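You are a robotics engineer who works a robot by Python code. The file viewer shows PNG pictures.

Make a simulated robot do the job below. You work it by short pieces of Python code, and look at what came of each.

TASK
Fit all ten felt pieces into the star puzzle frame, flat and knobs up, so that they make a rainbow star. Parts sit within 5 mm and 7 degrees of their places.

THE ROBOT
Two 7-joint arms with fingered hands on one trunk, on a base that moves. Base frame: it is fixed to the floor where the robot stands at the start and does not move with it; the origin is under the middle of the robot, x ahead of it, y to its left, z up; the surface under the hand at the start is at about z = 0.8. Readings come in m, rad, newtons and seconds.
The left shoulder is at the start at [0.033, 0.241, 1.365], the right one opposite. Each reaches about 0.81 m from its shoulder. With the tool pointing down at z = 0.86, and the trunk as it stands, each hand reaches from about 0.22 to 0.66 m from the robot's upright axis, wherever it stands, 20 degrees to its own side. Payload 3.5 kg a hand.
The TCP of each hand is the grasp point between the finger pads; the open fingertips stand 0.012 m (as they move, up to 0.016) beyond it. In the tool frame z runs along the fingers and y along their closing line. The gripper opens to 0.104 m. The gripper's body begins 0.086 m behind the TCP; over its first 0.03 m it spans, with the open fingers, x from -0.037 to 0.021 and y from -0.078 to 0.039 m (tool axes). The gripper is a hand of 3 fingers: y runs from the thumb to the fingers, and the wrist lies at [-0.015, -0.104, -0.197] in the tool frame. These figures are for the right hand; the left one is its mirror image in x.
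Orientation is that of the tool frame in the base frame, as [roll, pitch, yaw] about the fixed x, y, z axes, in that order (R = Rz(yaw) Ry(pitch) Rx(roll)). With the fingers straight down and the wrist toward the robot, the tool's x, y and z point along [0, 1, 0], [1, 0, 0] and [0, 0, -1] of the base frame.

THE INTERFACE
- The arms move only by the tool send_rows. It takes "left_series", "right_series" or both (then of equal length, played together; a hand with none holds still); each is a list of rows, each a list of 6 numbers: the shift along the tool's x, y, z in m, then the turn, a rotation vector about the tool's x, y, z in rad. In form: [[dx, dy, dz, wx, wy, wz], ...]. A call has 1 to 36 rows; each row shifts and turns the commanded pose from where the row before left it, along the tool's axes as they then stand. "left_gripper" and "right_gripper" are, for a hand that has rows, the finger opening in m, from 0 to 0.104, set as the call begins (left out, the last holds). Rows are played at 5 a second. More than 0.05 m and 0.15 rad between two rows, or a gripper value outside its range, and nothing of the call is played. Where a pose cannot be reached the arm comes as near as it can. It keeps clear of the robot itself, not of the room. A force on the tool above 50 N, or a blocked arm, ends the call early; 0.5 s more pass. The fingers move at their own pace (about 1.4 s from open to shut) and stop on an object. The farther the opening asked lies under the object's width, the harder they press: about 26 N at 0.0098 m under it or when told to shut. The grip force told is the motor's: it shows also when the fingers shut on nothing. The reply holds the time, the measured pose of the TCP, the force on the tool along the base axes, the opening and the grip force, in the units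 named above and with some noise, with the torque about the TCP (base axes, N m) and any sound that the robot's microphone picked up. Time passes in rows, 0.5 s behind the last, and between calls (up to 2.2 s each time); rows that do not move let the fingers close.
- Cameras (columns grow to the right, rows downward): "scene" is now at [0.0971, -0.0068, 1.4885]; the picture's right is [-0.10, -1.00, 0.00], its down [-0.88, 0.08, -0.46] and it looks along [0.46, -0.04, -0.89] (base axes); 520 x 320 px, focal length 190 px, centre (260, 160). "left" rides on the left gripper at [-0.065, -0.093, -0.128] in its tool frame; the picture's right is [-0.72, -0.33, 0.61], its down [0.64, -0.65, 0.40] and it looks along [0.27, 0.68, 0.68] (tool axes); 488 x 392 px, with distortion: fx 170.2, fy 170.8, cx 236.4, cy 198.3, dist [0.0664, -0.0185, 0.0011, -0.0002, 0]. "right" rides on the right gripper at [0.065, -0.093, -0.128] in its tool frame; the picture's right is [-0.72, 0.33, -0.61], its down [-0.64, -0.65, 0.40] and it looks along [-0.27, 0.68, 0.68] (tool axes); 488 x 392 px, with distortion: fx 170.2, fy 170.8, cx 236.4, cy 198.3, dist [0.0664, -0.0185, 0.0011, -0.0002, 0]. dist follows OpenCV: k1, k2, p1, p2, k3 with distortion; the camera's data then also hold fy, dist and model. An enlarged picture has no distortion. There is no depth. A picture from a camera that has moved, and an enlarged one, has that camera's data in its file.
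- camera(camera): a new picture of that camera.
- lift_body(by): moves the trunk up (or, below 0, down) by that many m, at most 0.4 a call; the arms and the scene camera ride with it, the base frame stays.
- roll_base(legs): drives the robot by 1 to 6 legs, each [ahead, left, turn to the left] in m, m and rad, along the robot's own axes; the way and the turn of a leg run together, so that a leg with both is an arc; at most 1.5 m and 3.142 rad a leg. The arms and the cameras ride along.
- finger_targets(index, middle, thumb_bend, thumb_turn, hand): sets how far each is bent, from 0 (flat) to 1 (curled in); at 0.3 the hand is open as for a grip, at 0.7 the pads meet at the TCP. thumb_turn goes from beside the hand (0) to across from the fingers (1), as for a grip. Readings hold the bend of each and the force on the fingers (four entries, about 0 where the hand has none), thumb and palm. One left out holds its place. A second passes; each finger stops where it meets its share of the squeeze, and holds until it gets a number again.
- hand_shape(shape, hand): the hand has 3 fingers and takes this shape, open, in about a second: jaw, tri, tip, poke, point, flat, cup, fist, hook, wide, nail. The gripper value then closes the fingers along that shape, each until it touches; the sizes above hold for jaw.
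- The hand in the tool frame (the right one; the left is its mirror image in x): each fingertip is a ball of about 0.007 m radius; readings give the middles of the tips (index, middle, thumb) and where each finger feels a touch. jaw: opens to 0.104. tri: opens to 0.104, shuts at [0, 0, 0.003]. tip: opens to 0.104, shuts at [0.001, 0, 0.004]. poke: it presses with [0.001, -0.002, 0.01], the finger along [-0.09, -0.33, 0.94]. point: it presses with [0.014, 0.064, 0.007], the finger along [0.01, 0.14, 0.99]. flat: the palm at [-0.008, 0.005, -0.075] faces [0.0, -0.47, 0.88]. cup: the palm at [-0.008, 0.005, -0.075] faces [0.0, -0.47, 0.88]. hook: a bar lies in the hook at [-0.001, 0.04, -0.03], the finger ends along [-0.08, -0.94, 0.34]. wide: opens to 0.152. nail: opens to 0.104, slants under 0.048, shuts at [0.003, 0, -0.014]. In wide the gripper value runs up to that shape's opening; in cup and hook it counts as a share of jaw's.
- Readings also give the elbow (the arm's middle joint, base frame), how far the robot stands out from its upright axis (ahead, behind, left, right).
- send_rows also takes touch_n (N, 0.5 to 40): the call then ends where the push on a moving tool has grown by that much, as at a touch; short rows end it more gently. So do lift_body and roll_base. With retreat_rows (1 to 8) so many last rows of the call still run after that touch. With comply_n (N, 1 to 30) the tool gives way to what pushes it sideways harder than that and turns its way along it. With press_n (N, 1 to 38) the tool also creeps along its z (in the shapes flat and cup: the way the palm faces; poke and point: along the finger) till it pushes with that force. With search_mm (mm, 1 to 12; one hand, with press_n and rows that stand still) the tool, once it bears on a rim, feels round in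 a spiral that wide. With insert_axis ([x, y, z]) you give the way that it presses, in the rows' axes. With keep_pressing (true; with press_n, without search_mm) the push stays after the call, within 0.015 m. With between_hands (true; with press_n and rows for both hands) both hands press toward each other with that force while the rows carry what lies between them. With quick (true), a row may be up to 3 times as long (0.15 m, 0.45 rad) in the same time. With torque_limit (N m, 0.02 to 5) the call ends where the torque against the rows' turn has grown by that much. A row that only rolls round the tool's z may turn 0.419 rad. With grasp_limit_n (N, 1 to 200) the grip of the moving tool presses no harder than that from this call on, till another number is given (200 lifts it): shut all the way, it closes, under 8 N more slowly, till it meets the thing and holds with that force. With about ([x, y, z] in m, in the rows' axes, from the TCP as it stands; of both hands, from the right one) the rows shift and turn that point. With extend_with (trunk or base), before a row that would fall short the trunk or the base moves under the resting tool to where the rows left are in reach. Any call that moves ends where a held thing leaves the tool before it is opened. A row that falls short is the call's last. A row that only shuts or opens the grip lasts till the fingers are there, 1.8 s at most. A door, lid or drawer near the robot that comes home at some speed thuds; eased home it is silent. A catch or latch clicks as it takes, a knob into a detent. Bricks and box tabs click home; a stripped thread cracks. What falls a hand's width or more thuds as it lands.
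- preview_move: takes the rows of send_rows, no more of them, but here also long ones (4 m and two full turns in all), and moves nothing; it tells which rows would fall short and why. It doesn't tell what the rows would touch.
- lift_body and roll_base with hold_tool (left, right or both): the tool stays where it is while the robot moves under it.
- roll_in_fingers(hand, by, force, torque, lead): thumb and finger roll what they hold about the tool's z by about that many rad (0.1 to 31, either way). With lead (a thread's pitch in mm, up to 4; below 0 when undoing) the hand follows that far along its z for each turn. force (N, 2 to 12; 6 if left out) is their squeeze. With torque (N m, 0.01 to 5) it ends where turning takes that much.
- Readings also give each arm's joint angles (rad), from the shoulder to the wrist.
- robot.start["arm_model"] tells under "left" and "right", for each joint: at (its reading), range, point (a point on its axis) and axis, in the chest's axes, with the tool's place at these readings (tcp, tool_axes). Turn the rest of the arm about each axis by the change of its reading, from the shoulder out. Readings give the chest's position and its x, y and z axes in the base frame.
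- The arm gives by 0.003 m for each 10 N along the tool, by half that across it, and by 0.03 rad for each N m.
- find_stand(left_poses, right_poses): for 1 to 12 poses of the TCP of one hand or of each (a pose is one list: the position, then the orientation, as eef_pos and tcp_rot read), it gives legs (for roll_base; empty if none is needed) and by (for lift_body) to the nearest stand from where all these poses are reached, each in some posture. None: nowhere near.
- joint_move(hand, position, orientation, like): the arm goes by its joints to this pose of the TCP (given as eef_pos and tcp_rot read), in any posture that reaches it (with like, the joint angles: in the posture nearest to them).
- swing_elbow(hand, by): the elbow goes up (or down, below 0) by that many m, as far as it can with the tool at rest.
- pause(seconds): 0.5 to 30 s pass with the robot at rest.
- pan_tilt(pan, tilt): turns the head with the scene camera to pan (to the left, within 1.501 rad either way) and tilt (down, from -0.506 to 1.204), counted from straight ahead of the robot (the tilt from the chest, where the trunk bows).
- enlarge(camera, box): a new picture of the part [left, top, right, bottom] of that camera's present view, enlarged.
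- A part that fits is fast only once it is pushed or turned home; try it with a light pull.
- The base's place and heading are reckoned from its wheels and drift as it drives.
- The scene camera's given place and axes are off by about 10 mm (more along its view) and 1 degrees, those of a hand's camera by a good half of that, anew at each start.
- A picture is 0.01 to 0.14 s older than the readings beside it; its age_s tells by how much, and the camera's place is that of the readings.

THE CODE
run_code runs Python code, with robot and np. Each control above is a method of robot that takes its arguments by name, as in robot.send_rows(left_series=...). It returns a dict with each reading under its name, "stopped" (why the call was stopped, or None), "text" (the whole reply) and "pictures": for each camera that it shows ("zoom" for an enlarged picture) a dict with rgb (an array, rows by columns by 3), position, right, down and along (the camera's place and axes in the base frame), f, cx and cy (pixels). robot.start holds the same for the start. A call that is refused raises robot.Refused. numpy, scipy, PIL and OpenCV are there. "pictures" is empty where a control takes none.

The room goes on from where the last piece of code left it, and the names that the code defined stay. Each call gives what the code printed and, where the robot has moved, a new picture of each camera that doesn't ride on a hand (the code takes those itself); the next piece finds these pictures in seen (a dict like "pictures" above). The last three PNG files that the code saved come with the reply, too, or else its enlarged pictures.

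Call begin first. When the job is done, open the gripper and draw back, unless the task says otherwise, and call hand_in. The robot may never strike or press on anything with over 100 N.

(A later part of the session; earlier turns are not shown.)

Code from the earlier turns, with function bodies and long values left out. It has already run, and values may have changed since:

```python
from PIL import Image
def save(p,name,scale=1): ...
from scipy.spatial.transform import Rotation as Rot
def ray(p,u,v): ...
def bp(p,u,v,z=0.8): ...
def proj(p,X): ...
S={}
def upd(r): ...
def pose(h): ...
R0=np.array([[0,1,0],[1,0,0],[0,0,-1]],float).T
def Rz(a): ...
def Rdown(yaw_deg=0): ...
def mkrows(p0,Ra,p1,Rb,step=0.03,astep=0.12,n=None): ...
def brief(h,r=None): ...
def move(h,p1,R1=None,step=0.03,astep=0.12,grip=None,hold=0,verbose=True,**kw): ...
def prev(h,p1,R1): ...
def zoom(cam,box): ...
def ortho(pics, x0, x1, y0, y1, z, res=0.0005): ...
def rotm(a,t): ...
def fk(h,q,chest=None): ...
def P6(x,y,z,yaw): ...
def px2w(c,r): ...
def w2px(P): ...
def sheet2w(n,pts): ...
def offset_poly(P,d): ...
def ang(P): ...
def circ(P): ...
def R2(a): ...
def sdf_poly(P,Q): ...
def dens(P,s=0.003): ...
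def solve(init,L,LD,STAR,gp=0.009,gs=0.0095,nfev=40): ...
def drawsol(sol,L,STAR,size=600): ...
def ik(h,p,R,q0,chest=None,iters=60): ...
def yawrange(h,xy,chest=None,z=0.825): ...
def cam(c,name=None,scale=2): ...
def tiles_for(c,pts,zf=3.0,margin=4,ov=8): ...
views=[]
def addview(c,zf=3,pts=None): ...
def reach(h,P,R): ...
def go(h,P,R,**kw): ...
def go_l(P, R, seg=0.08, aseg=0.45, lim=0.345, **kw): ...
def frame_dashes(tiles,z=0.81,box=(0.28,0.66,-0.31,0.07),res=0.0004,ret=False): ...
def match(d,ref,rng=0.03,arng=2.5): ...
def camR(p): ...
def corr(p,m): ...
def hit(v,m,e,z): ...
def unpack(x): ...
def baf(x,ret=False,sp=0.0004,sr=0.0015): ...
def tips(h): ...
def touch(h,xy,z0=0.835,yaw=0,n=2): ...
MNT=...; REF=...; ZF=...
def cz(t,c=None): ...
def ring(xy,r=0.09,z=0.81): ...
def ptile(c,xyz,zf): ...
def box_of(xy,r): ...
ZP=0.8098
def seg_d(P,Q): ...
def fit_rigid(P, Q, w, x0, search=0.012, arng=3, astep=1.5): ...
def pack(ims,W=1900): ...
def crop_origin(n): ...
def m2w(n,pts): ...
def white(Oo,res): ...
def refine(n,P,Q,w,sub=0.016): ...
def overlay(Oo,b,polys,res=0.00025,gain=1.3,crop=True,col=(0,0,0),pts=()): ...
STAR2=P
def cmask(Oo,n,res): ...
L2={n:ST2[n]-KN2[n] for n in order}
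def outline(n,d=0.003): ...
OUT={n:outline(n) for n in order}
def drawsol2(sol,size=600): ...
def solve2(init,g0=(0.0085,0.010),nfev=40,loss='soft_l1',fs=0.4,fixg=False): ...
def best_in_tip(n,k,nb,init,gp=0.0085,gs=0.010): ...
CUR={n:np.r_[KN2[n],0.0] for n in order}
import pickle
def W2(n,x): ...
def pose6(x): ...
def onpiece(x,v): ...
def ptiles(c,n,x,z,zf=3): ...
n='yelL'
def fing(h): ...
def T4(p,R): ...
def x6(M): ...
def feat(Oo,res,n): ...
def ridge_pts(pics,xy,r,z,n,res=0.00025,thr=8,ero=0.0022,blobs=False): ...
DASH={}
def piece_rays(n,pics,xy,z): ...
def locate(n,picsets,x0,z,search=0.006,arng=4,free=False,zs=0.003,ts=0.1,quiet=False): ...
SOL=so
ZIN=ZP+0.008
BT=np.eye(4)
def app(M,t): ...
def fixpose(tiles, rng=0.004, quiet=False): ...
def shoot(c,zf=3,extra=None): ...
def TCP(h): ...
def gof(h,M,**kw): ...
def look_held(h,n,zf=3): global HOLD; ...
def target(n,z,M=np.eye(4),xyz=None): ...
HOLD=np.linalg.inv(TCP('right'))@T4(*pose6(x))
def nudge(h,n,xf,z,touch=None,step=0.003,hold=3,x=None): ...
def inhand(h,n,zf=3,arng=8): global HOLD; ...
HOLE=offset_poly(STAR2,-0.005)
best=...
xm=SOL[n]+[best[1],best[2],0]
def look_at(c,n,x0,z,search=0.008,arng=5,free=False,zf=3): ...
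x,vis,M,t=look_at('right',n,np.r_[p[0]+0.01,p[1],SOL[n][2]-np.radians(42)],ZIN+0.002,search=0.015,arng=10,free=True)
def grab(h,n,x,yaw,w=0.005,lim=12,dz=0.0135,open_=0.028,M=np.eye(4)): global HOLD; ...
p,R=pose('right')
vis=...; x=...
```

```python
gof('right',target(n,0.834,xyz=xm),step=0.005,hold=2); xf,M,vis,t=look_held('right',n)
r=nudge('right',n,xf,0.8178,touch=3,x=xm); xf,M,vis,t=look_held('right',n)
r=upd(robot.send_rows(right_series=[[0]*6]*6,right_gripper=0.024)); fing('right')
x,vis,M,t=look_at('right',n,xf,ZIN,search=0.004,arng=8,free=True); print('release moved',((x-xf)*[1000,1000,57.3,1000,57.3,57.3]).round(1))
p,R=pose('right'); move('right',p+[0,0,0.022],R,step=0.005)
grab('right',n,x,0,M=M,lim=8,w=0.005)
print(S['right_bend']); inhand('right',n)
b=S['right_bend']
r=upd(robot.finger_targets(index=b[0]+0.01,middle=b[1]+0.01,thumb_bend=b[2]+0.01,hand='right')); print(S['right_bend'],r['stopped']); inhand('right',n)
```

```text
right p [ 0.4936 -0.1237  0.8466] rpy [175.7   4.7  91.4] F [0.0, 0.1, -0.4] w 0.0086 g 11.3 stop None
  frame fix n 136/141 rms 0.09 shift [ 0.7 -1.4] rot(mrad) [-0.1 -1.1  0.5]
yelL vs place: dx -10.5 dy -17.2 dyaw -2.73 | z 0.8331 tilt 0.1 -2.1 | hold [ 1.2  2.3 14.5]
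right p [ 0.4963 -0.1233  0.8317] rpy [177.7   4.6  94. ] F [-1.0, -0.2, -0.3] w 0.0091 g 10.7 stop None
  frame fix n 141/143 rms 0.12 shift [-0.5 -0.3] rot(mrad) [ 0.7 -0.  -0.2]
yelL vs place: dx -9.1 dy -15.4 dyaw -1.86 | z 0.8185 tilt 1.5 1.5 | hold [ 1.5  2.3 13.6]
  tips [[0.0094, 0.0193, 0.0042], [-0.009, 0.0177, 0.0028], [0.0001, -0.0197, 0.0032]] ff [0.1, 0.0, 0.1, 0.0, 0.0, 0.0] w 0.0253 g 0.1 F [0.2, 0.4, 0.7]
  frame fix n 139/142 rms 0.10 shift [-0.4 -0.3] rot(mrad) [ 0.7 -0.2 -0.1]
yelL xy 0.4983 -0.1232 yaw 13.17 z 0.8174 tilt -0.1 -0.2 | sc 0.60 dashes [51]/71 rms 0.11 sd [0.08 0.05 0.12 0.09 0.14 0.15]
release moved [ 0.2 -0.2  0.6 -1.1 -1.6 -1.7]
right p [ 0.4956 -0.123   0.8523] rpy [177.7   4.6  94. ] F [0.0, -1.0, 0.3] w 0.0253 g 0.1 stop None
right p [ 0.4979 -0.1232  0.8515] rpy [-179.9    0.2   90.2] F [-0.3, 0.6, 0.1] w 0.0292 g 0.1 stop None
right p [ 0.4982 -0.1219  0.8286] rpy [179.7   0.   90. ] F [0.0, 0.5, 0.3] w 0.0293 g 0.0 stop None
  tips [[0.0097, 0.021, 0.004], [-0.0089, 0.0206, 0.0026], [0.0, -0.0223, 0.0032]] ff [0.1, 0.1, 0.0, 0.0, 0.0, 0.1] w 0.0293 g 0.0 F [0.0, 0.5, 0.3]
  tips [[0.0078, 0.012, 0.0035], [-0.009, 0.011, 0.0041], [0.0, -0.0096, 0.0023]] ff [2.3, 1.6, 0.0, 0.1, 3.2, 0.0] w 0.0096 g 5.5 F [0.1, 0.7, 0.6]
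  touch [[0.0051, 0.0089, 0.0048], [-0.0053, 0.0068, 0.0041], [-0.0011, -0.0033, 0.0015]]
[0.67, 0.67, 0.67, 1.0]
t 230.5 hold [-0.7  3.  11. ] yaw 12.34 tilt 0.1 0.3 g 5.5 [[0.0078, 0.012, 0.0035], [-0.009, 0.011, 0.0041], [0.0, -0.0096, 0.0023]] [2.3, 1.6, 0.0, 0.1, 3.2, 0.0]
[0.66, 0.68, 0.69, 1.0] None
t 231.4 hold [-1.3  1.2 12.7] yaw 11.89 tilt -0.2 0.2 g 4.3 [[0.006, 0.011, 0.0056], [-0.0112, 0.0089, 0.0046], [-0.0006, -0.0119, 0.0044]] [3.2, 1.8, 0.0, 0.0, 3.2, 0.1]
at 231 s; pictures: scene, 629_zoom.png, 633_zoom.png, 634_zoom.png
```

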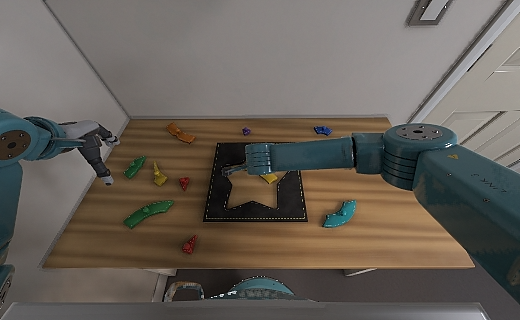

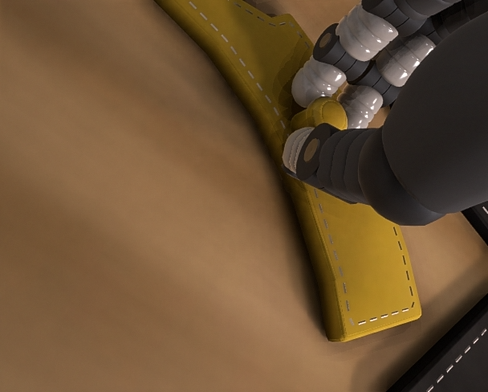

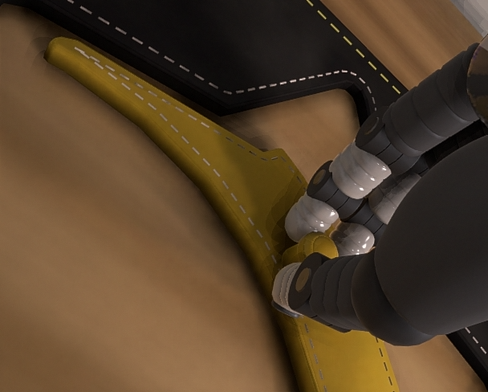

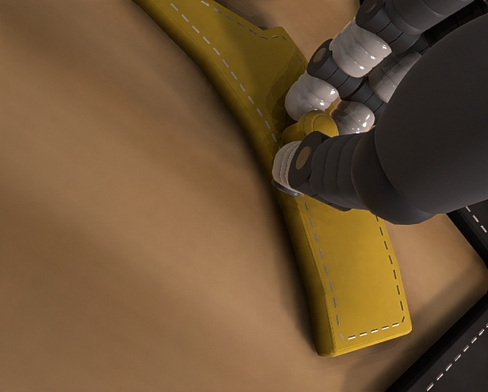

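```python
p,R=pose('right'); move('right',p+[0,0,0.005],R,step=0.002,hold=2); inhand('right',n)
for i in range(10):
    upd(robot.send_rows(right_series=[[0.002*(-1)**i,0,0,0,0,0.01*(-1)**i],[0]*6,[0]*6],**({'touch_n':3} if i>4 else {}))); x,vis=inhand('right',n)
print(x)
Image.fromarray(pack(vis,800)).save('m.png')
```

```text
right p [ 0.4972 -0.1225  0.8338] rpy [179.7   0.   90. ] F [0.6, -0.1, -0.4] w 0.0085 g 3.3 stop None
t 232.5 hold [-1.8  2.7 13.6] yaw 7.17 tilt 0.2 -0.1 g 3.3 [[0.006, 0.011, 0.0056], [-0.0114, 0.0083, 0.0045], [-0.0001, -0.0117, 0.0029]] [2.5, 1.6, 0.0, 0.0, 3.2, 0.1]
t 233.2 hold [-0.8  1.8 13.5] yaw 7.32 tilt 0.1 -0.1 g 3.6 [[0.006, 0.011, 0.0056], [-0.0114, 0.0083, 0.0045], [-0.0001, -0.0117, 0.0029]] [2.7, 1.6, 0.0, 0.1, 3.3, 0.0]
t 233.9 hold [-2.   1.  14.2] yaw 7.13 tilt 0.1 -0.3 g 3.9 [[0.006, 0.011, 0.0056], [-0.0114, 0.0083, 0.0045], [-0.0001, -0.0117, 0.0029]] [2.7, 1.6, 0.0, 0.1, 3.1, 0.0]
t 234.6 hold [-1.5  1.9 12.8] yaw 7.82 tilt -0.0 -0.1 g 3.9 [[0.006, 0.011, 0.0056], [-0.0114, 0.0083, 0.0045], [-0.0001, -0.0117, 0.0029]] [2.6, 1.5, 0.1, 0.1, 3.3, 0.0]
t 235.3 hold [-1.9  0.6 13.7] yaw 7.16 tilt 0.2 0.0 g 3.1 [[0.006, 0.011, 0.0056], [-0.0114, 0.0083, 0.0045], [-0.0001, -0.0117, 0.0029]] [2.6, 1.6, 0.0, 0.0, 3.3, 0.0]
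t 236.0 hold [-0.4  1.2 11.7] yaw 7.16 tilt 0.3 -0.0 g 3.9 [[0.006, 0.011, 0.0056], [-0.0114, 0.0083, 0.0045], [-0.0001, -0.0117, 0.0029]] [2.5, 1.6, 0.0, 0.1, 3.2, 0.0]
t 236.8 hold [-0.8  1.1 11.2] yaw 7.00 tilt 0.1 -0.1 g 3.3 [[0.006, 0.011, 0.0056], [-0.0114, 0.0083, 0.0045], [-0.0001, -0.0117, 0.0029]] [2.5, 1.7, 0.0, 0.1, 3.1, 0.1]
t 237.6 hold [-2.8  2.5 15.6] yaw 7.19 tilt 0.2 -0.2 g 3.6 [[0.006, 0.011, 0.0056], [-0.0114, 0.0083, 0.0045], [-0.0001, -0.0117, 0.0029]] [2.6, 1.7, 0.0, 0.0, 3.3, 0.1]
t 238.4 hold [-2.3  0.9 13.8] yaw 6.86 tilt 0.1 0.1 g 3.9 [[0.006, 0.011, 0.0056], [-0.0114, 0.0083, 0.0045], [-0.0001, -0.0117, 0.0029]] [2.6, 1.6, 0.0, 0.1, 3.2, 0.0]
t 239.2 hold [-1.2  1.9 14.4] yaw 7.30 tilt 0.2 -0.1 g 3.6 [[0.006, 0.011, 0.0056], [-0.0114, 0.0083, 0.0045], [-0.0001, -0.0117, 0.0029]] [2.6, 1.6, 0.0, 0.0, 3.2, 0.0]
t 240.0 hold [-2.4 -0.2 13.4] yaw 6.98 tilt 0.2 -0.1 g 3.7 [[0.006, 0.011, 0.0056], [-0.0114, 0.0083, 0.0045], [-0.0001, -0.0117, 0.0029]] [2.6, 1.5, 0.0, 0.1, 3.1, 0.0]
[ 0.4994 -0.1243  0.1221  0.8199  0.0046 -0.0058]
at 240 s; pictures: scene, m.png
```

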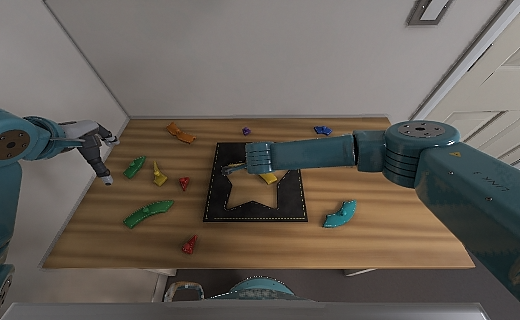

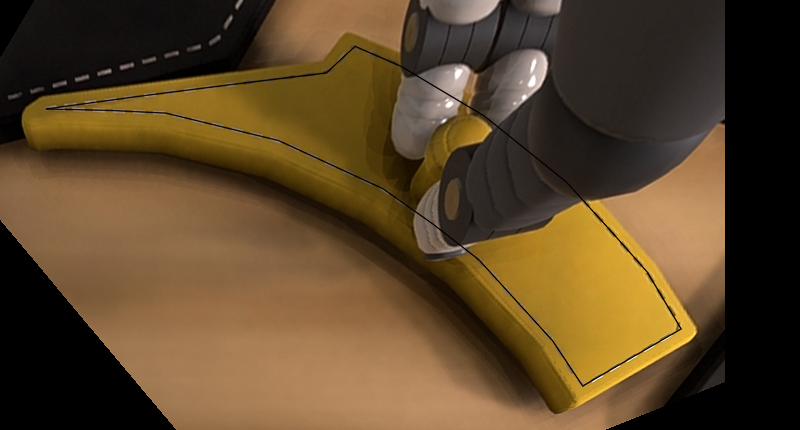

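```python
CT={}
for c in('left','right'):
    Ms=[np.linalg.inv(T4(np.array(v['S'][c+'_eef_pos']),Rot.from_euler('xyz',v['S'][c+'_tcp_rot']).as_matrix()))@T4(v['tiles'][0]['position'],camR(v['tiles'][0])) for v in views if v['cam']==c]
    P=np.array([m[:3,3] for m in Ms]); Rm=Rot.from_matrix([m[:3,:3] for m in Ms]).mean().as_matrix(); print(c,P.mean(0),P.std(0),Rm.T.round(4))
    CT[c]=T4(P.mean(0),Rm)
mir=np.diag([-1.,1,1]); pm=(CT['right'][:3,3]*12+mir@CT['left'][:3,3]*8)/20; pm=0.5*(pm+np.array([0.065,-0.093,-0.128])); CT['right'][:3,3]=pm; CT['left'][:3,3]=mir@pm; print(pm)
CTc={c:CT[c]@T4(MNT[c][:3],Rot.from_rotvec(MNT[c][3:]).as_matrix()) for c in CT}
def tcp_from(t): return T4(t['position'],camR(t))@np.linalg.inv(CTc[t['cam']])
xf,M,vis,t=look_held('right',n)
r=nudge('right',n,xf,0.8205,touch=3,step=0.004); xf,M,vis,t=look_held('right',n)
r=nudge('right',n,xf,0.8178,touch=3); xf,M,vis,t=look_held('right',n)
Image.fromarray(pack(vis+[cam('right')['rgb']],1500)).save('m.png')
```

```text
left [-0.0647 -0.0928 -0.1291] [0.0006 0.0006 0.0006] [[-0.719  -0.3265  0.6136]
 [ 0.6412 -0.6523  0.4042]
 [ 0.2683  0.684   0.6784]]
right [ 0.0653 -0.0928 -0.1287] [0.0006 0.0006 0.0007] [[-0.7193  0.3263 -0.6133]
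 [-0.6408 -0.6525  0.4044]
 [-0.2682  0.6839  0.6784]]
[ 0.065  -0.0929 -0.1284]
  frame fix n 138/142 rms 0.09 shift [ 1.  -0.9] rot(mrad) [-0.4 -0.8 -0.1]
yelL vs place: dx -7.7 dy -17.4 dyaw -7.48 | z 0.8209 tilt 0.2 -0.4 | hold [-2.5 -0.2 13.4]
right p [ 0.5061 -0.105   0.8339] rpy [-179.7   -0.1   97.3] F [-0.6, 0.1, -0.7] w 0.0085 g 3.7 stop None
  frame fix n 133/139 rms 0.10 shift [-0.4 -0.1] rot(mrad) [-0.6  0.7 -0.8]
yelL vs place: dx -0.5 dy 0.2 dyaw -0.16 | z 0.8204 tilt 0.1 0.1 | hold [-2.4  0.8 13.5]
right p [ 0.5063 -0.1043  0.8311] rpy [-179.7   -0.1   97.8] F [-0.5, -0.2, 0.4] w 0.0085 g 3.2 stop None
  frame fix n 132/135 rms 0.09 shift [ 0.6 -1. ] rot(mrad) [ 1.   0.6 -0.9]
yelL vs place: dx 0.5 dy 0.2 dyaw 0.31 | z 0.8183 tilt 0.1 0.2 | hold [-2.3  1.  13.3]
at 243 s; pictures: scene, m.png
```

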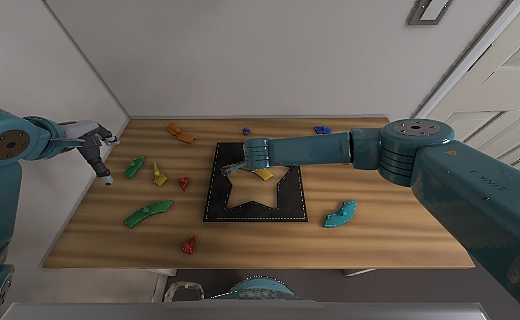

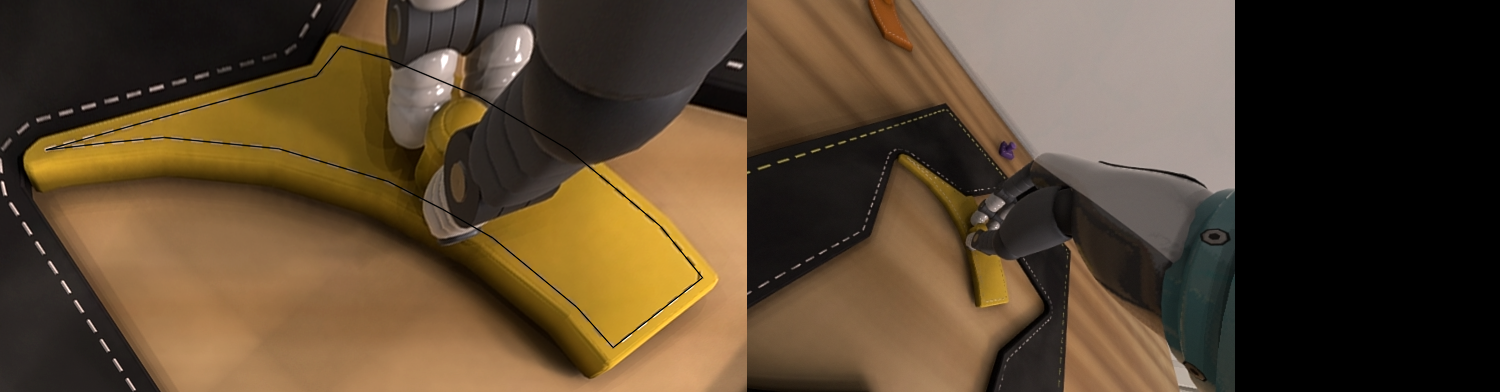

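```python
def errs(n,x):
    e=x[:3]-SOL[n]; e[2]=(e[2]+np.pi)%(2*np.pi)-np.pi
    Q=OUT[n]@R2(x[2]).T+x[:2]-(OUT[n]@R2(SOL[n][2]).T+SOL[n][:2])
    return 'dx %.1f dy %.1f dyaw %.2f maxdisp %.1f'%(e[0]*1000,e[1]*1000,np.degrees(e[2]),np.linalg.norm(Q,axis=1).max()*1000)
def rel(h,d,step=0.005,**kw):
    p,R=pose(h); return move(h,p+d,R,step=step,**kw)
r=nudge('right',n,xf,0.8172,touch=3); xf,M,vis,t=look_held('right',n)
r=upd(robot.send_rows(right_series=[[0]*6]*5,right_gripper=0.022)); fing('right')
rel('right',[0,0,0.03],hold=2)
x,vis,M,t=look_at('right',n,xf,ZIN,search=0.003,arng=6,free=True); print(errs(n,x)); CUR[n]=x[:3]
Image.fromarray(pack(vis+[cam('right')['rgb']],1500)).save('m.png')
```

```text
right p [ 0.5065 -0.1055  0.8306] rpy [-179.7    0.5   97.3] F [0.2, -0.2, 0.0] w 0.0084 g 4.1 stop None
  frame fix n 133/137 rms 0.11 shift [-0.8 -0. ] rot(mrad) [-0.2 -0.7 -1.2]
yelL vs place: dx -0.1 dy -0.2 dyaw -0.31 | z 0.8174 tilt -0.1 -0.2 | hold [-2.2  1.1 13.1]
  tips [[0.0089, 0.0182, 0.0042], [-0.0084, 0.0176, 0.004], [-0.0002, -0.0187, 0.0036]] ff [0.0, 0.0, 0.0, 0.0, 0.0, 0.0] w 0.0228 g 0.0 F [-0.3, 0.4, 0.4]
right p [ 0.5064 -0.1051  0.861 ] rpy [-179.7    0.5   97.3] F [0.1, 0.0, 0.4] w 0.0228 g 0.1 stop None
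  frame fix n 142/143 rms 0.10 shift [ 0.3 -1. ] rot(mrad) [ 0.4 -0.2 -0.9]
yelL xy 0.5072 -0.1078 yaw 14.20 z 0.8174 tilt -0.0 -0.2 | sc 0.71 dashes [64]/71 rms 0.09 sd [0.07 0.04 0.1  0.1  0.15 0.15]
dx -0.1 dy -0.2 dyaw -0.28 maxdisp 0.5
at 248 s; pictures: scene, m.png
```

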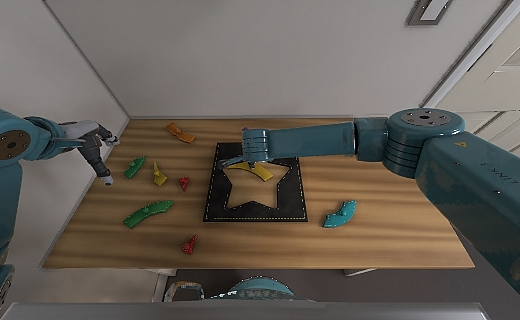

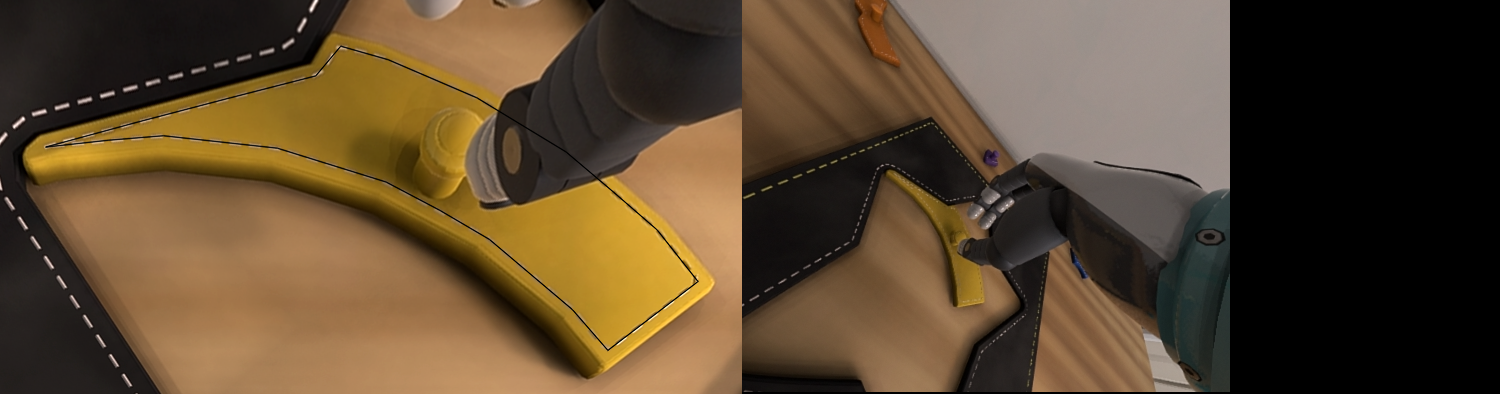

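```python
pickle.dump(dict(SOL=SOL,L2=L2,MNT=MNT,REF=REF,STAR2=STAR2,OUT=OUT,CUR=CUR,DASH=DASH),open('state.pkl','wb'))
def chestpose(dz,turn,base=(0,-0.13)):
    bow=0.10-dz*0.52; Rb=Rz(np.radians(turn)); return Rb@np.array([0.037-dz*0.18,0,1.241+dz])+np.r_[base,0], Rb@Rot.from_rotvec([0,bow,0]).as_matrix()
for dz,turn in [(-0.08,0),(-0.14,0),(0,20),(-0.06,20),(0,-20)]:
    ch=chestpose(dz,turn); print(dz,turn)
    for m in ['purple','blue','orange']:
        print('  ',m,'L',yawrange('left',CUR[m][:2],ch,z=0.845),yawrange('left',SOL[m][:2],ch,z=0.835),'R',yawrange('right',CUR[m][:2],ch,z=0.845),yawrange('right',SOL[m][:2],ch,z=0.835))
```

```text
-0.08 0
   purple L [-40, 20] [-180, 50] R None [-20, 180]
   blue L None [-180, 50] R [-60, 30] [-20, 180]
   orange L [-30, 70] [-130, 50] R None [-50, 140]
-0.14 0
   purple L [-50, 30] [-10, 20] R None [10, 180]
   blue L None [-180, 20] R [-70, 50] [0, 180]
   orange L [-40, 80] [-140, 30] R None [-30, 160]
0 20
   purple L None [-170, 70] R [-20, 50] [-50, 180]
   blue L None [-140, 60] R [-80, 50] [-50, 180]
   orange L None [-50, -10] R None [-90, 180]
-0.06 20
   purple L None [-180, 50] R [-40, 70] [-30, 180]
   blue L None [-160, 50] R [-100, 70] [-30, 180]
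   orange L None [-70, 0] R None [-60, 180]
0 -20
   purple L [-70, 50] [-180, 70] R None [-10, 110]
   blue L None [-180, 70] R None [-10, 100]
   orange L [-50, 90] [-170, 80] R None [-20, 70]
at 248 s; pictures: none, as the robot has not moved
```

```python
go('right',(0.47,-0.20,0.93),Rdown(0)); go('right',(0.45,-0.38,0.96),Rdown(-10))
go_l((0.39,0.10,1.0),Rdown(0)); print(S['left_elbow'])
r=upd(robot.roll_base(legs=[[0,0,np.radians(20)]],touch_n=10)); print(r['stopped'],S['robot x, y, heading'],S['left_elbow'],S['left_eef_pos'],S['right_eef_pos'])
upd(robot.pan_tilt(pan=-0.35,tilt=0.95))
def register(h,nv=3):
    global BT
    Ds=[];Rs=[]
    for i in range(nv):
        upd(robot.send_rows(**{h+'_series':[[0.003*(-1)**i,0,0,0,0,0]]+[[0]*6]*3}))
        t=shoot(h,2.5); d=frame_dashes(t,ZF); nn,ok,idx,dist=match(d,REF,rng=0.03 if i==0 else 0.03); Ds.append(d[ok]); Rs.append(REF[idx[ok]]); print('  n',nn,len(d),(REF[idx[ok]]-d[ok]).mean(0))
    A=np.vstack(Ds);B=np.vstack(Rs); a=A-A.mean(0); b=B-B.mean(0); th=np.arctan2((a[:,0]*b[:,1]-a[:,1]*b[:,0]).sum(),(a*b).sum())
    BT=T4(np.r_[B.mean(0)-R2(th)@A.mean(0),0],Rz(th))@BT; print('BT',BT[:2,3],np.degrees(np.arctan2(BT[1,0],BT[0,0])))
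go('right',(0.47,-0.20,0.96),Rdown(20)); register('right')
```

```text
right p [ 0.4684 -0.2008  0.9291] rpy [179.7   0.   90.2] F [0.4, 0.2, 0.5] w 0.0228 g 0.1 stop None
right p [ 0.4517 -0.3795  0.9582] rpy [180.   -0.4  80.2] F [-0.7, 0.2, 0.3] w 0.0228 g 0.0 stop None
NOT reached: [0.39 0.1  1.  ] left hand would fall short: row 3 (row 3: joint 4 at its end (1 is at the shoulder); short by 0.025 m and 0.07 rad; the last pose is in reach with the trunk moved by 0.05 m; with extend_with the robot looks for a place from which the rows are in reach)
[0.1352, 0.3151, 1.023]
None [0.0003, -0.1276, 0.348] [-0.0196, 0.3319, 1.024] [0.2598, 0.3238, 1.0209] [0.5101, -0.2101, 0.9583]
right p [ 0.4693 -0.1994  0.9615] rpy [-180.    -0.2  110.2] F [-0.4, -0.1, 0.0] w 0.0228 g 0.0 stop None
  n 225 233 [-0.0014  0.0013]
  n 227 232 [-0.0002  0.0016]
  n 227 234 [-0.0008  0.0009]
BT [-0.0011 -0.0003] 0.18494410330749061
at 260 s; pictures: scene, 775_zoom.png, 776_zoom.png, 777_zoom.png
```

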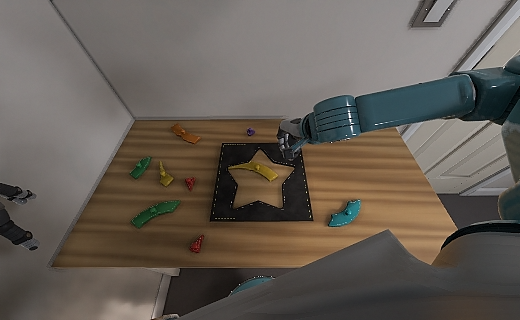

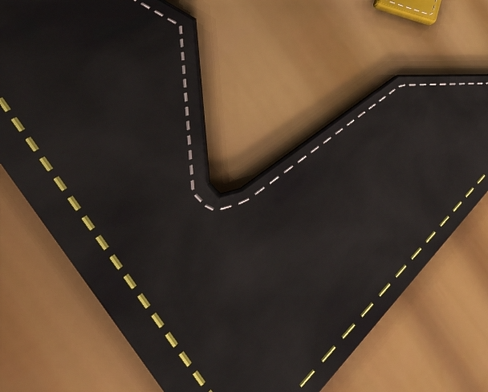

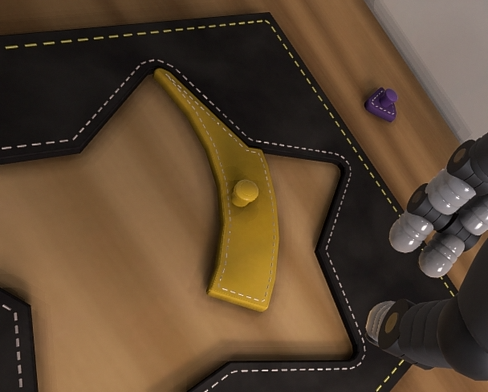

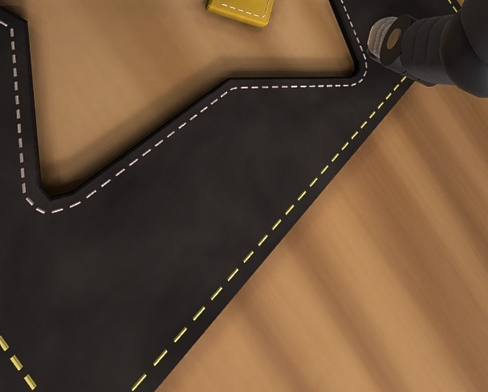

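```python
class Halt(Exception): pass
def must(ok,msg=''):
    if not ok: raise Halt(msg)
def relT(h,Tcur,Tnew,**kw):
    # move the tool by the relative transform Tcur->Tnew (both in any common frame)
    Tn=T4(*pose(h))@np.linalg.inv(Tcur)@Tnew
    return move(h,Tn[:3,3],Tn[:3,:3],**kw)
def ptf(c,n,x,z,zf=3):
    xb=x6(np.linalg.inv(BT)@T4(*pose6(np.r_[x[:3],z,0,0]))); return [app(BT,a) for a in ptiles(c,n,xb,z,zf)]
VIS=[]
def pick(h,n,yaw,z=None,open_=0.028,db=0.015,search=0.005,arng=4):
    global HOLD
    z=ZP if z is None else z; R=Rdown(yaw); sx=1 if h=='right' else -1; off=R@np.array([0.0003*sx,0.0015,0])
    must(gof(h,T4(np.r_[CUR[n][:2],z+0.075]-off,R),grip=open_),'approach')
    must(gof(h,T4(np.r_[CUR[n][:2],z+0.037]-off,R),step=0.01,hold=3,verbose=False),'hover')
    for zz in (0.026,0.0138):
        t=ptf(h,n,CUR[n],z); x,vis=locate(n,[t],CUR[n],z,search=search,arng=arng); Tc=tcp_from(t[0])
        must(np.linalg.norm(x[:2]-CUR[n][:2])<search+0.002,'piece not where expected'); CUR[n]=x[:3]
        r=relT(h,Tc,T4(np.r_[x[:2],z+zz]-off,R),step=0.003,touch_n=4,hold=2); must(not r['stopped'],'touch on the way down')
    VIS.extend(vis)
    r=upd(robot.send_rows(**{h+'_series':[[0]*6]*8,h+'_gripper':0.005},grasp_limit_n=8)); fing(h)
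    b=S[h+'_bend']; r=upd(robot.finger_targets(index=b[0]+db,middle=b[1]+db,thumb_bend=b[2]+db,hand=h)); fing(h)
    ff=S[h+'_finger forces']; must(ff[4]>1.5 and min(ff[0],ff[1])>0.4,'no three-point grip')
    HOLD=np.linalg.inv(T4(np.r_[x[:2],z+0.0138]-off,R))@T4(*pose6(x))
    r=rel(h,[0,0,0.008],step=0.002,hold=1,verbose=False); r=rel(h,[0,0,0.03],step=0.006,hold=2)
    x,vis=inhand(h,n,arng=10); VIS.extend(vis); print('  held z',round(x[3],4))
    must(x[3]>z+0.025,'piece did not come up')
def inhand(h,n,zf=3,arng=8):
    global HOLD
    xp=x6(TCP(h)@HOLD); t=ptf(h,n,xp,xp[3],zf); Tt=tcp_from(t[0]); xp=x6(Tt@HOLD)
    x,vis=locate(n,[t],xp,xp[3],free=True,search=0.004,arng=arng,zs=0.0015,ts=0.05); HOLD=np.linalg.inv(Tt)@T4(*pose6(x))
    y=x6(T4(np.zeros(3),R0)@HOLD)
    print('  hold %s yaw %.2f tilt %.1f %.1f'%((HOLD[:3,3]*1000).round(1),np.degrees(y[2]),*np.degrees(y[4:])),S[h+'_finger forces'])
    return x,vis
def show(extra=[]):
    if VIS+extra: Image.fromarray(pack(VIS+extra,1900)).save('m.png')
    VIS.clear()
n='purple'
try: pick('right',n,30)
finally: show([ptile('right',pose('right')[0],4)['rgb']])
```

```text
right p [ 0.7004 -0.0762  0.8855] rpy [-179.9    0.3  119.6] F [0.4, 0.7, 0.5] w 0.0275 g 0.0 stop None
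purple xy 0.7004 -0.0774 yaw 0.52 z 0.8098 tilt 0.0 0.0 | sc 0.48 dashes [10]/14 rms 0.12 sd [0.08 0.09 0.45 0.01 0.   0.  ]
right p [ 0.6994 -0.0805  0.8373] rpy [179.8  -0.1 119.6] F [-0.3, -0.2, 0.3] w 0.0275 g 0.0 stop None
purple xy 0.7004 -0.0767 yaw 0.38 z 0.8098 tilt 0.0 -0.0 | sc 0.46 dashes [9]/14 rms 0.07 sd [0.08 0.09 0.44 0.01 0.   0.  ]
right p [ 0.7002 -0.0808  0.8232] rpy [-179.9    0.2  120.1] F [0.2, -0.4, -0.5] w 0.0275 g 0.1 stop None
  tips [[0.0092, 0.0099, 0.0033], [-0.0087, 0.0111, 0.0031], [0.0005, -0.0097, 0.0019]] ff [3.1, 2.0, 0.0, 0.0, 5.3, 0.1] w 0.0097 g 8.1 F [0.0, 0.1, 0.2]
  tips [[0.006, 0.011, 0.0045], [-0.0113, 0.009, 0.0038], [0.0001, -0.0126, 0.0025]] ff [1.1, 0.3, 0.0, 0.1, 1.2, 0.1] w 0.0091 g 1.7 F [0.7, -0.4, 0.6]
Traceback (most recent call last):
  File "code53", line 40, in <module>
    try: pick('right',n,30)
         ~~~~^^^^^^^^^^^^^^
  File "code53", line 24, in pick
    ff=S[h+'_finger forces']; must(ff[4]>1.5 and min(ff[0],ff[1])>0.4,'no three-point grip')
                              ~~~~^^^^^^^^^^^^^^^^^^^^^^^^^^^^^^^^^^^^^^^^^^^^^^^^^^^^^^^^^^
  File "code53", line 4, in must
    if not ok: raise Halt(msg)
               ^^^^^^^^^^^^^^^
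Halt: no three-point grip
at 271 s; pictures: scene, m.png
```

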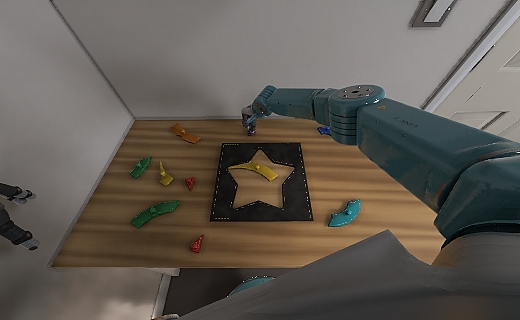

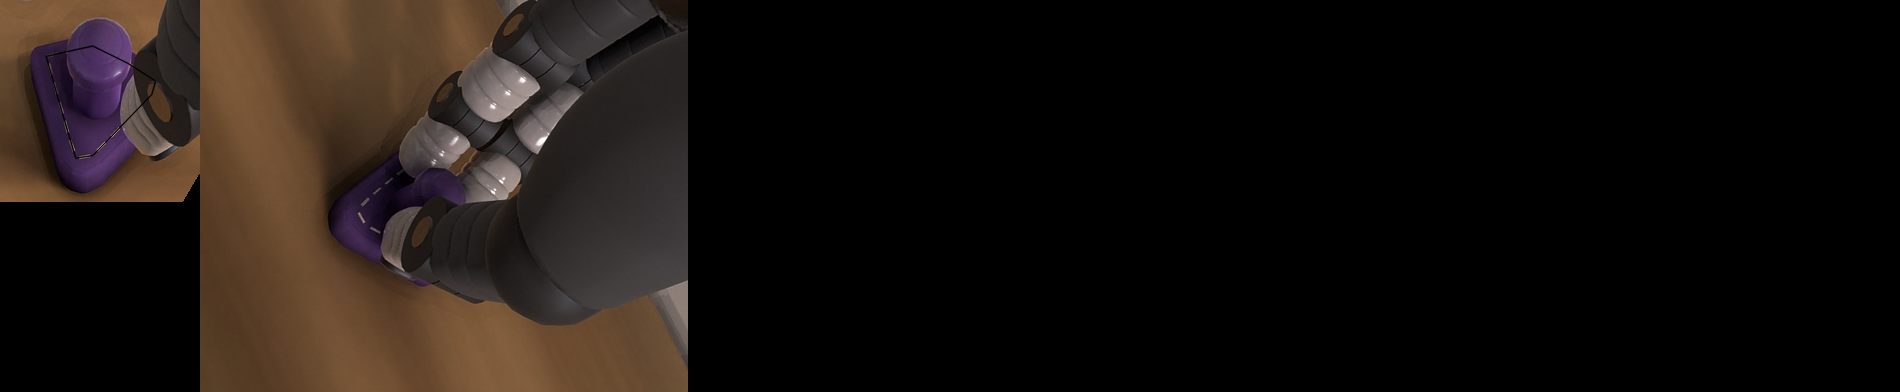

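```python
print(S['right_bend'])
def tighten(h,b,fmin=3.0):
    b=np.array(b,float)
    for i in range(4):
        r=upd(robot.finger_targets(index=b[0],middle=b[1],thumb_bend=b[2],hand=h)); print('  targets',b.round(3),S[h+'_bend']); fing(h)
        ff=S[h+'_finger forces']
        if ff[4]>=fmin and min(ff[0],ff[1])>0.6: return True
        b+=np.array([0.006 if ff[0]>1.6*ff[1] else 0.01,0.006 if ff[1]>1.6*ff[0] else 0.01,0.01])
    return False
must(tighten('right',[0.68,0.685,0.685]))
HOLD=np.linalg.inv(T4(np.r_[CUR[n][:2],ZP+0.0138]-Rdown(30)@np.array([-0.002,0.0015,0]),Rdown(30)))@T4(*pose6(np.r_[CUR[n],ZP,0,0]))
r=rel('right',[0,0,0.008],step=0.002,hold=1,verbose=False); r=rel('right',[0,0,0.03],step=0.006,hold=2)
x,vis=inhand('right',n,arng=15); VIS.extend(vis); show([ptile('right',pose('right')[0],5)['rgb']])
```

```text
[0.66, 0.68, 0.67, 1.0]
  targets [0.68  0.685 0.685] [0.69, 0.68, 0.7, 1.0]
  tips [[0.007, 0.0088, 0.0041], [-0.0115, 0.0101, 0.0038], [-0.0006, -0.0125, 0.0046]] ff [2.0, 0.3, 0.1, 0.0, 2.5, 0.0] w 0.0078 g 2.4 F [-0.5, -0.8, 2.1]
  targets [0.686 0.695 0.695] [0.65, 0.68, 0.7, 1.0]
  tips [[0.0059, 0.0117, 0.0047], [-0.0113, 0.0106, 0.0037], [-0.0005, -0.0109, 0.0037]] ff [1.4, 0.2, 0.0, 0.0, 1.6, 0.0] w 0.0095 g 1.5 F [0.4, 0.0, 0.2]
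  targets [0.692 0.705 0.705] [0.67, 0.7, 0.69, 1.0]
  tips [[0.0062, 0.0086, 0.0049], [-0.0113, 0.0061, 0.0054], [-0.0023, -0.0139, 0.0051]] ff [1.6, 1.8, 0.1, 0.1, 1.9, 0.1] w 0.0094 g 2.6 F [-0.3, 0.1, 0.2]
  targets [0.702 0.715 0.715] [0.66, 0.7, 0.69, 1.0]
  tips [[0.0063, 0.0093, 0.0046], [-0.0108, 0.0066, 0.0039], [-0.0011, -0.011, 0.0036]] ff [4.5, 2.1, 0.0, 0.0, 6.9, 0.0] w 0.0075 g 6.9 F [-1.1, 0.0, 0.4]
right p [ 0.701  -0.0802  0.862 ] rpy [-179.9    0.2  120.1] F [0.3, -0.3, -0.6] w 0.0075 g 8.8 stop None
purple xy 0.7001 -0.0768 yaw -5.11 z 0.8477 tilt 1.4 9.3 | sc 0.17 dashes [4]/14 rms 0.23 sd [1.26 0.12 0.6  1.51 2.86 0.77]
  hold [ 0.6  0.8 14.1] yaw -35.25 tilt 6.2 7.2 [5.5, 3.6, 0.0, 0.0, 7.2, 0.1]
at 278 s; pictures: scene, m.png
```

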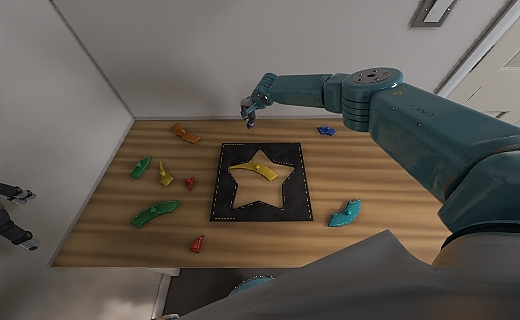

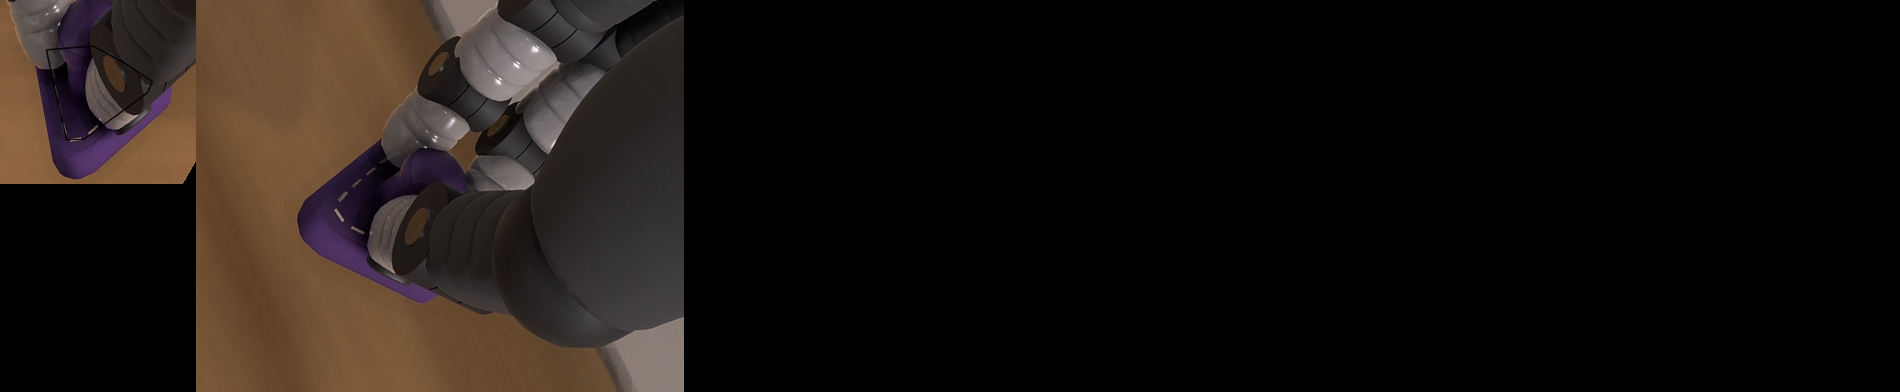

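```python
y=x6(T4(np.zeros(3),R0)@HOLD); HOLD=np.linalg.inv(T4(np.zeros(3),R0))@T4(*pose6(np.r_[0.001,-0.001,y[2],-0.0138,0,0]))
xs_=SOL[n]+[0.010,-0.0085,0]
rel('right',[-0.02,0,0.03],step=0.01,verbose=False)
must(gof('right',target(n,0.88,xyz=xs_),step=0.025)); must(gof('right',target(n,0.83,xyz=xs_),step=0.01,hold=2))
x,vis=inhand('right',n,arng=15); VIS.extend(vis)
r=rel('right',[0,0,-0.0135],step=0.0015,touch_n=2,hold=1)
VIS.append(ptile('right',pose('right')[0],3)['rgb'])
def release(h,w=0.022,up=0.03):
    r=upd(robot.send_rows(**{h+'_series':[[0]*6]*5,h+'_gripper':w})); fing(h)
    rel(h,[0,0,0.012],step=0.003,verbose=False); rel(h,[0,0,up-0.012],hold=2)
release('right',up=0.045)
x,vis,M,t=look_at('right',n,xs_,ZIN,search=0.006,arng=21); print(errs(n,x)); CUR[n]=x[:3]; VIS.extend(vis); show([cam('right')['rgb']])
```

```text
right p [ 0.3901 -0.0536  0.8926] rpy [179.5  -0.3  99.9] F [-1.1, 0.6, -0.4] w 0.0075 g 8.4 stop None
right p [ 0.3897 -0.0546  0.8445] rpy [-180.    0.  100.] F [0.4, -0.3, 0.5] w 0.0075 g 7.9 stop None
purple xy 0.3896 -0.0527 yaw -26.49 z 0.8288 tilt 11.7 6.5 | sc 0.22 dashes [5]/14 rms 0.31 sd [1.17 0.47 0.6  1.48 3.25 1.42]
  hold [ 1.1  0.2 14. ] yaw -36.61 tilt 12.7 4.3 [5.8, 3.5, 0.0, 0.0, 6.8, 0.0]
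right p [ 0.3912 -0.0573  0.8323] rpy [-180.    0.  100.] F [0.1, 1.1, 0.2] w 0.0075 g 8.1 stop stopped in row 10 (right hand): the force on the tool changed by as much as was asked; the commanded pose now lies on the row's line, as far along as the tool got
  tips [[0.0074, 0.0178, 0.003], [-0.0076, 0.0184, 0.0043], [-0.0007, -0.0186, 0.0029]] ff [0.0, 0.0, 0.1, 0.0, 0.1, 0.0] w 0.0238 g 0.0 F [-0.1, -0.8, 0.0]
right p [ 0.3912 -0.0555  0.8759] rpy [-180.     0.    99.9] F [-0.8, -0.3, -0.2] w 0.0238 g 0.1 stop None
  frame fix n 197/207 rms 0.10 shift [ 1.2 -1.6] rot(mrad) [-0.5 -0.4 -0.8]
purple xy 0.3922 -0.0550 yaw -28.14 z 0.8178 tilt -0.0 0.0 | sc 0.69 dashes [13]/14 rms 0.09 sd [0.06 0.07 0.3  0.01 0.   0.  ]
dx 11.9 dy -8.6 dyaw -3.14 maxdisp 15.7
at 291 s; pictures: scene, m.png
```

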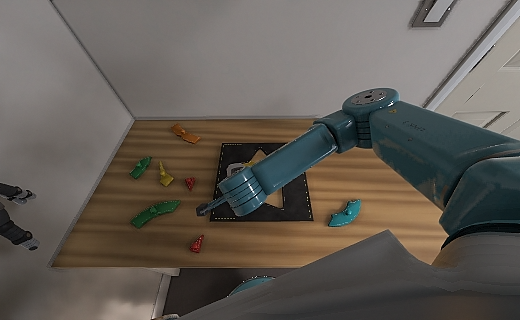

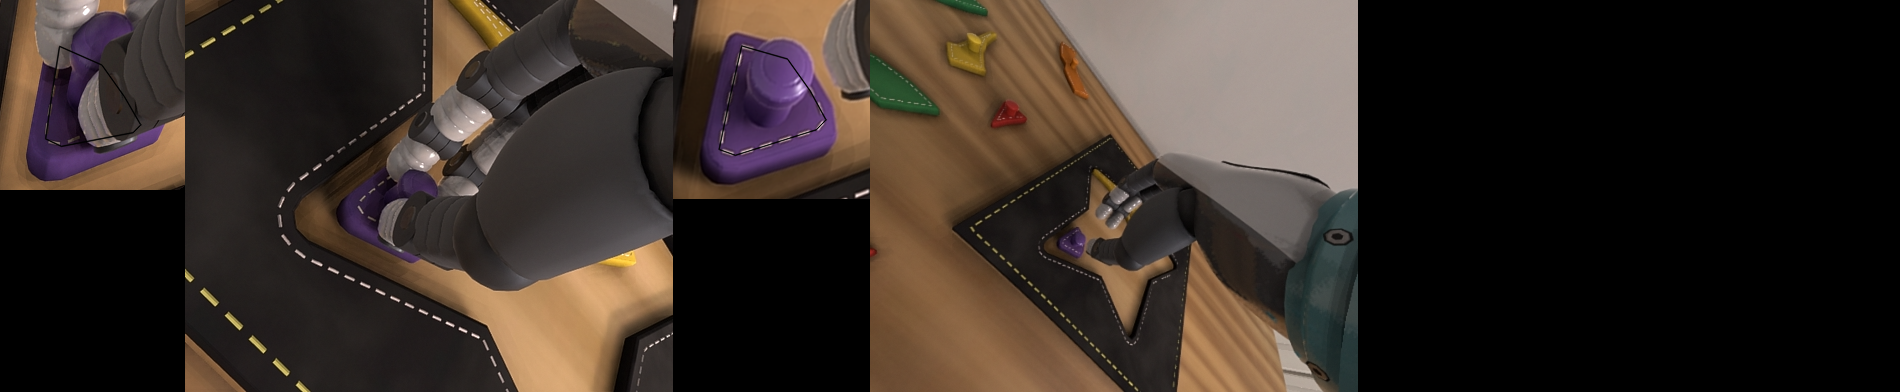

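```python
def grip_on(h,n,yaw,z,open_=0.028,w=0.007,lim=10,search=0.004,arng=4,frame=False,high=0.075):
    global HOLD
    R=Rdown(yaw); sx=1 if h=='right' else -1; off=R@np.array([0.0003*sx,0.0015,0])
    if high: must(gof(h,T4(np.r_[CUR[n][:2],z+high]-off,R),grip=open_,verbose=False),'approach')
    must(gof(h,T4(np.r_[CUR[n][:2],z+0.037]-off,R),step=0.01,hold=3,verbose=False,grip=open_),'hover')
    for zz in (0.027,0.0140):
        t=ptf(h,n,CUR[n],z); x,vis=locate(n,[t],CUR[n],z,search=search,arng=arng); Tc=tcp_from(t[0])
        must(np.linalg.norm(x[:2]-CUR[n][:2])<search+0.002,'piece not where expected')
        Tn=T4(np.r_[x[:2],z+zz]-off,R)
        r=relT(h,Tc,Tn,step=0.003,touch_n=3,hold=2,verbose=zz<0.02); must(not r['stopped'],'touch on the way down')
    t=ptf(h,n,CUR[n],z); x,vis=locate(n,[t],x,z,search=0.002,arng=3); Tc=tcp_from(t[0]); HOLD=np.linalg.inv(Tc)@T4(*pose6(x)); print('  knob in tool',(HOLD[:3,3]*1000).round(1)); VIS.extend(vis)
    r=upd(robot.send_rows(**{h+'_series':[[0]*6]*8,h+'_gripper':w},grasp_limit_n=lim)); fing(h)
    ff=S[h+'_finger forces']
    if ff[4]<2.0:
        r=upd(robot.send_rows(**{h+'_series':[[0]*6]*8,h+'_gripper':max(0.001,w-0.003)},grasp_limit_n=lim)); fing(h); ff=S[h+'_finger forces']
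    must(ff[4]>1.5 and min(ff[0],ff[1])>0.4,'no three-point grip')
def slide(h,n,x0,iters=4,tol=0.0006,xt=None,arng=9):
    x=np.array(x0[:3]); xt=SOL[n] if xt is None else xt
    for i in range(iters+1):
        x,vis,M,t=look_at(h,n,x,ZIN,search=0.003,arng=arng); print('  ',errs(n,x))
        Q=OUT[n]@R2(x[2]).T+x[:2]-(OUT[n]@R2(xt[2]).T+xt[:2])
        if np.linalg.norm(Q,axis=1).max()<tol or i==iters: break
        r=nudge(h,n,x,ZIN,touch=4,x=xt); x=xt.copy()
    VIS.extend(vis); return x
def check(h,n,x0,free=False):
    x,vis,M,t=look_at(h,n,x0,ZIN,search=0.004,arng=9,free=free); print('RESULT',n,errs(n,x)); CUR[n]=x[:3]; VIS.extend(vis); return x
try:
    grip_on('right',n,10,ZIN,high=None)
    x=slide('right',n,CUR[n],iters=3,tol=0.0008)
    release('right',up=0.045); check('right',n,x)
finally: show([cam('right')['rgb']])
```

```text
purple xy 0.3906 -0.0559 yaw -28.18 z 0.8178 tilt -0.0 0.0 | sc 0.52 dashes [10]/14 rms 0.08 sd [0.08 0.07 0.37 0.01 0.   0.  ]
purple xy 0.3904 -0.0544 yaw -28.09 z 0.8178 tilt -0.0 0.0 | sc 0.49 dashes [9]/14 rms 0.09 sd [0.09 0.08 0.42 0.01 0.   0.  ]
right p [ 0.3899 -0.0572  0.8322] rpy [-180.    0.  100.] F [-0.4, -0.3, -0.4] w 0.0285 g 0.0 stop None
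purple xy 0.3912 -0.0535 yaw -27.97 z 0.8178 tilt -0.0 0.0 | sc 0.53 dashes [9]/14 rms 0.08 sd [0.09 0.08 0.43 0.01 0.   0.  ]
  knob in tool [ 0.4  1.8 14.7]
  tips [[0.0087, 0.0112, 0.0031], [-0.0086, 0.0093, 0.0045], [-0.0003, -0.011, 0.0026]] ff [2.0, 1.0, 0.0, 0.0, 2.4, 0.0] w 0.0079 g 2.3 F [0.4, -0.2, -0.1]
  frame fix n 189/202 rms 0.13 shift [ 0.9 -1.6] rot(mrad) [-0.4  0.4  0.1]
purple xy 0.3909 -0.0540 yaw -25.31 z 0.8178 tilt -0.0 0.0 | sc 0.23 dashes [4]/14 rms 0.06 sd [0.24 0.26 1.39 0.01 0.   0.  ]
   dx 10.6 dy -7.6 dyaw -0.31 maxdisp 13.2
right p [ 0.3796 -0.0487  0.8327] rpy [-180.     0.    99.9] F [0.0, 0.2, 0.1] w 0.0039 g 0.9 stop None
  frame fix n 182/199 rms 0.14 shift [ 3.  -1.3] rot(mrad) [-1.1 -1.5 -0.6]
purple xy 0.3796 -0.0462 yaw -23.07 z 0.8178 tilt -0.0 0.0 | sc 0.24 dashes [4]/14 rms 0.07 sd [0.24 0.27 1.44 0.01 0.   0.  ]
   dx -0.7 dy 0.2 dyaw 1.93 maxdisp 1.2
right p [ 0.3797 -0.0487  0.8322] rpy [180.    0.1  98.2] F [-0.9, 0.4, 0.7] w 0.0053 g 0.4 stop None
  frame fix n 185/201 rms 0.13 shift [ 2.  -0.8] rot(mrad) [-1.7 -0.1 -0.2]
purple xy 0.3793 -0.0463 yaw -24.56 z 0.8178 tilt -0.0 0.0 | sc 0.25 dashes [4]/14 rms 0.04 sd [0.24 0.26 1.38 0.01 0.   0.  ]
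   dx -1.0 dy 0.1 dyaw 0.43 maxdisp 1.1
right p [ 0.3806 -0.0469  0.8322] rpy [180.    0.   97.6] F [-0.5, 1.0, 0.4] w 0.0052 g 0.9 stop None
  frame fix n 186/206 rms 0.13 shift [ 1.7 -1.4] rot(mrad) [ 0.6  0.1 -1. ]
purple xy 0.3804 -0.0464 yaw -25.70 z 0.8178 tilt -0.0 -0.0 | sc 0.26 dashes [4]/14 rms 0.07 sd [0.24 0.26 1.42 0.01 0.   0.  ]
   dx 0.1 dy 0.0 dyaw -0.70 maxdisp 0.3
  tips [[0.0091, 0.0183, 0.004], [-0.0089, 0.0176, 0.0036], [-0.0002, -0.0197, 0.0032]] ff [0.0, 0.1, 0.0, 0.0, 0.0, 0.0] w 0.023 g 0.0 F [0.7, 0.1, -0.2]
right p [ 0.3811 -0.0486  0.8772] rpy [-179.9    0.    97.7] F [-0.2, -0.1, -0.2] w 0.023 g 0.0 stop None
  frame fix n 197/210 rms 0.10 shift [0.6 1.4] rot(mrad) [ 0.8  0.1 -0.3]
purple xy 0.3802 -0.0463 yaw -25.16 z 0.8178 tilt -0.0 0.0 | sc 0.67 dashes [13]/14 rms 0.08 sd [0.06 0.06 0.29 0.01 0.   0.  ]
RESULT purple dx -0.0 dy 0.1 dyaw -0.17 maxdisp 0.2
at 308 s; pictures: scene, m.png
```

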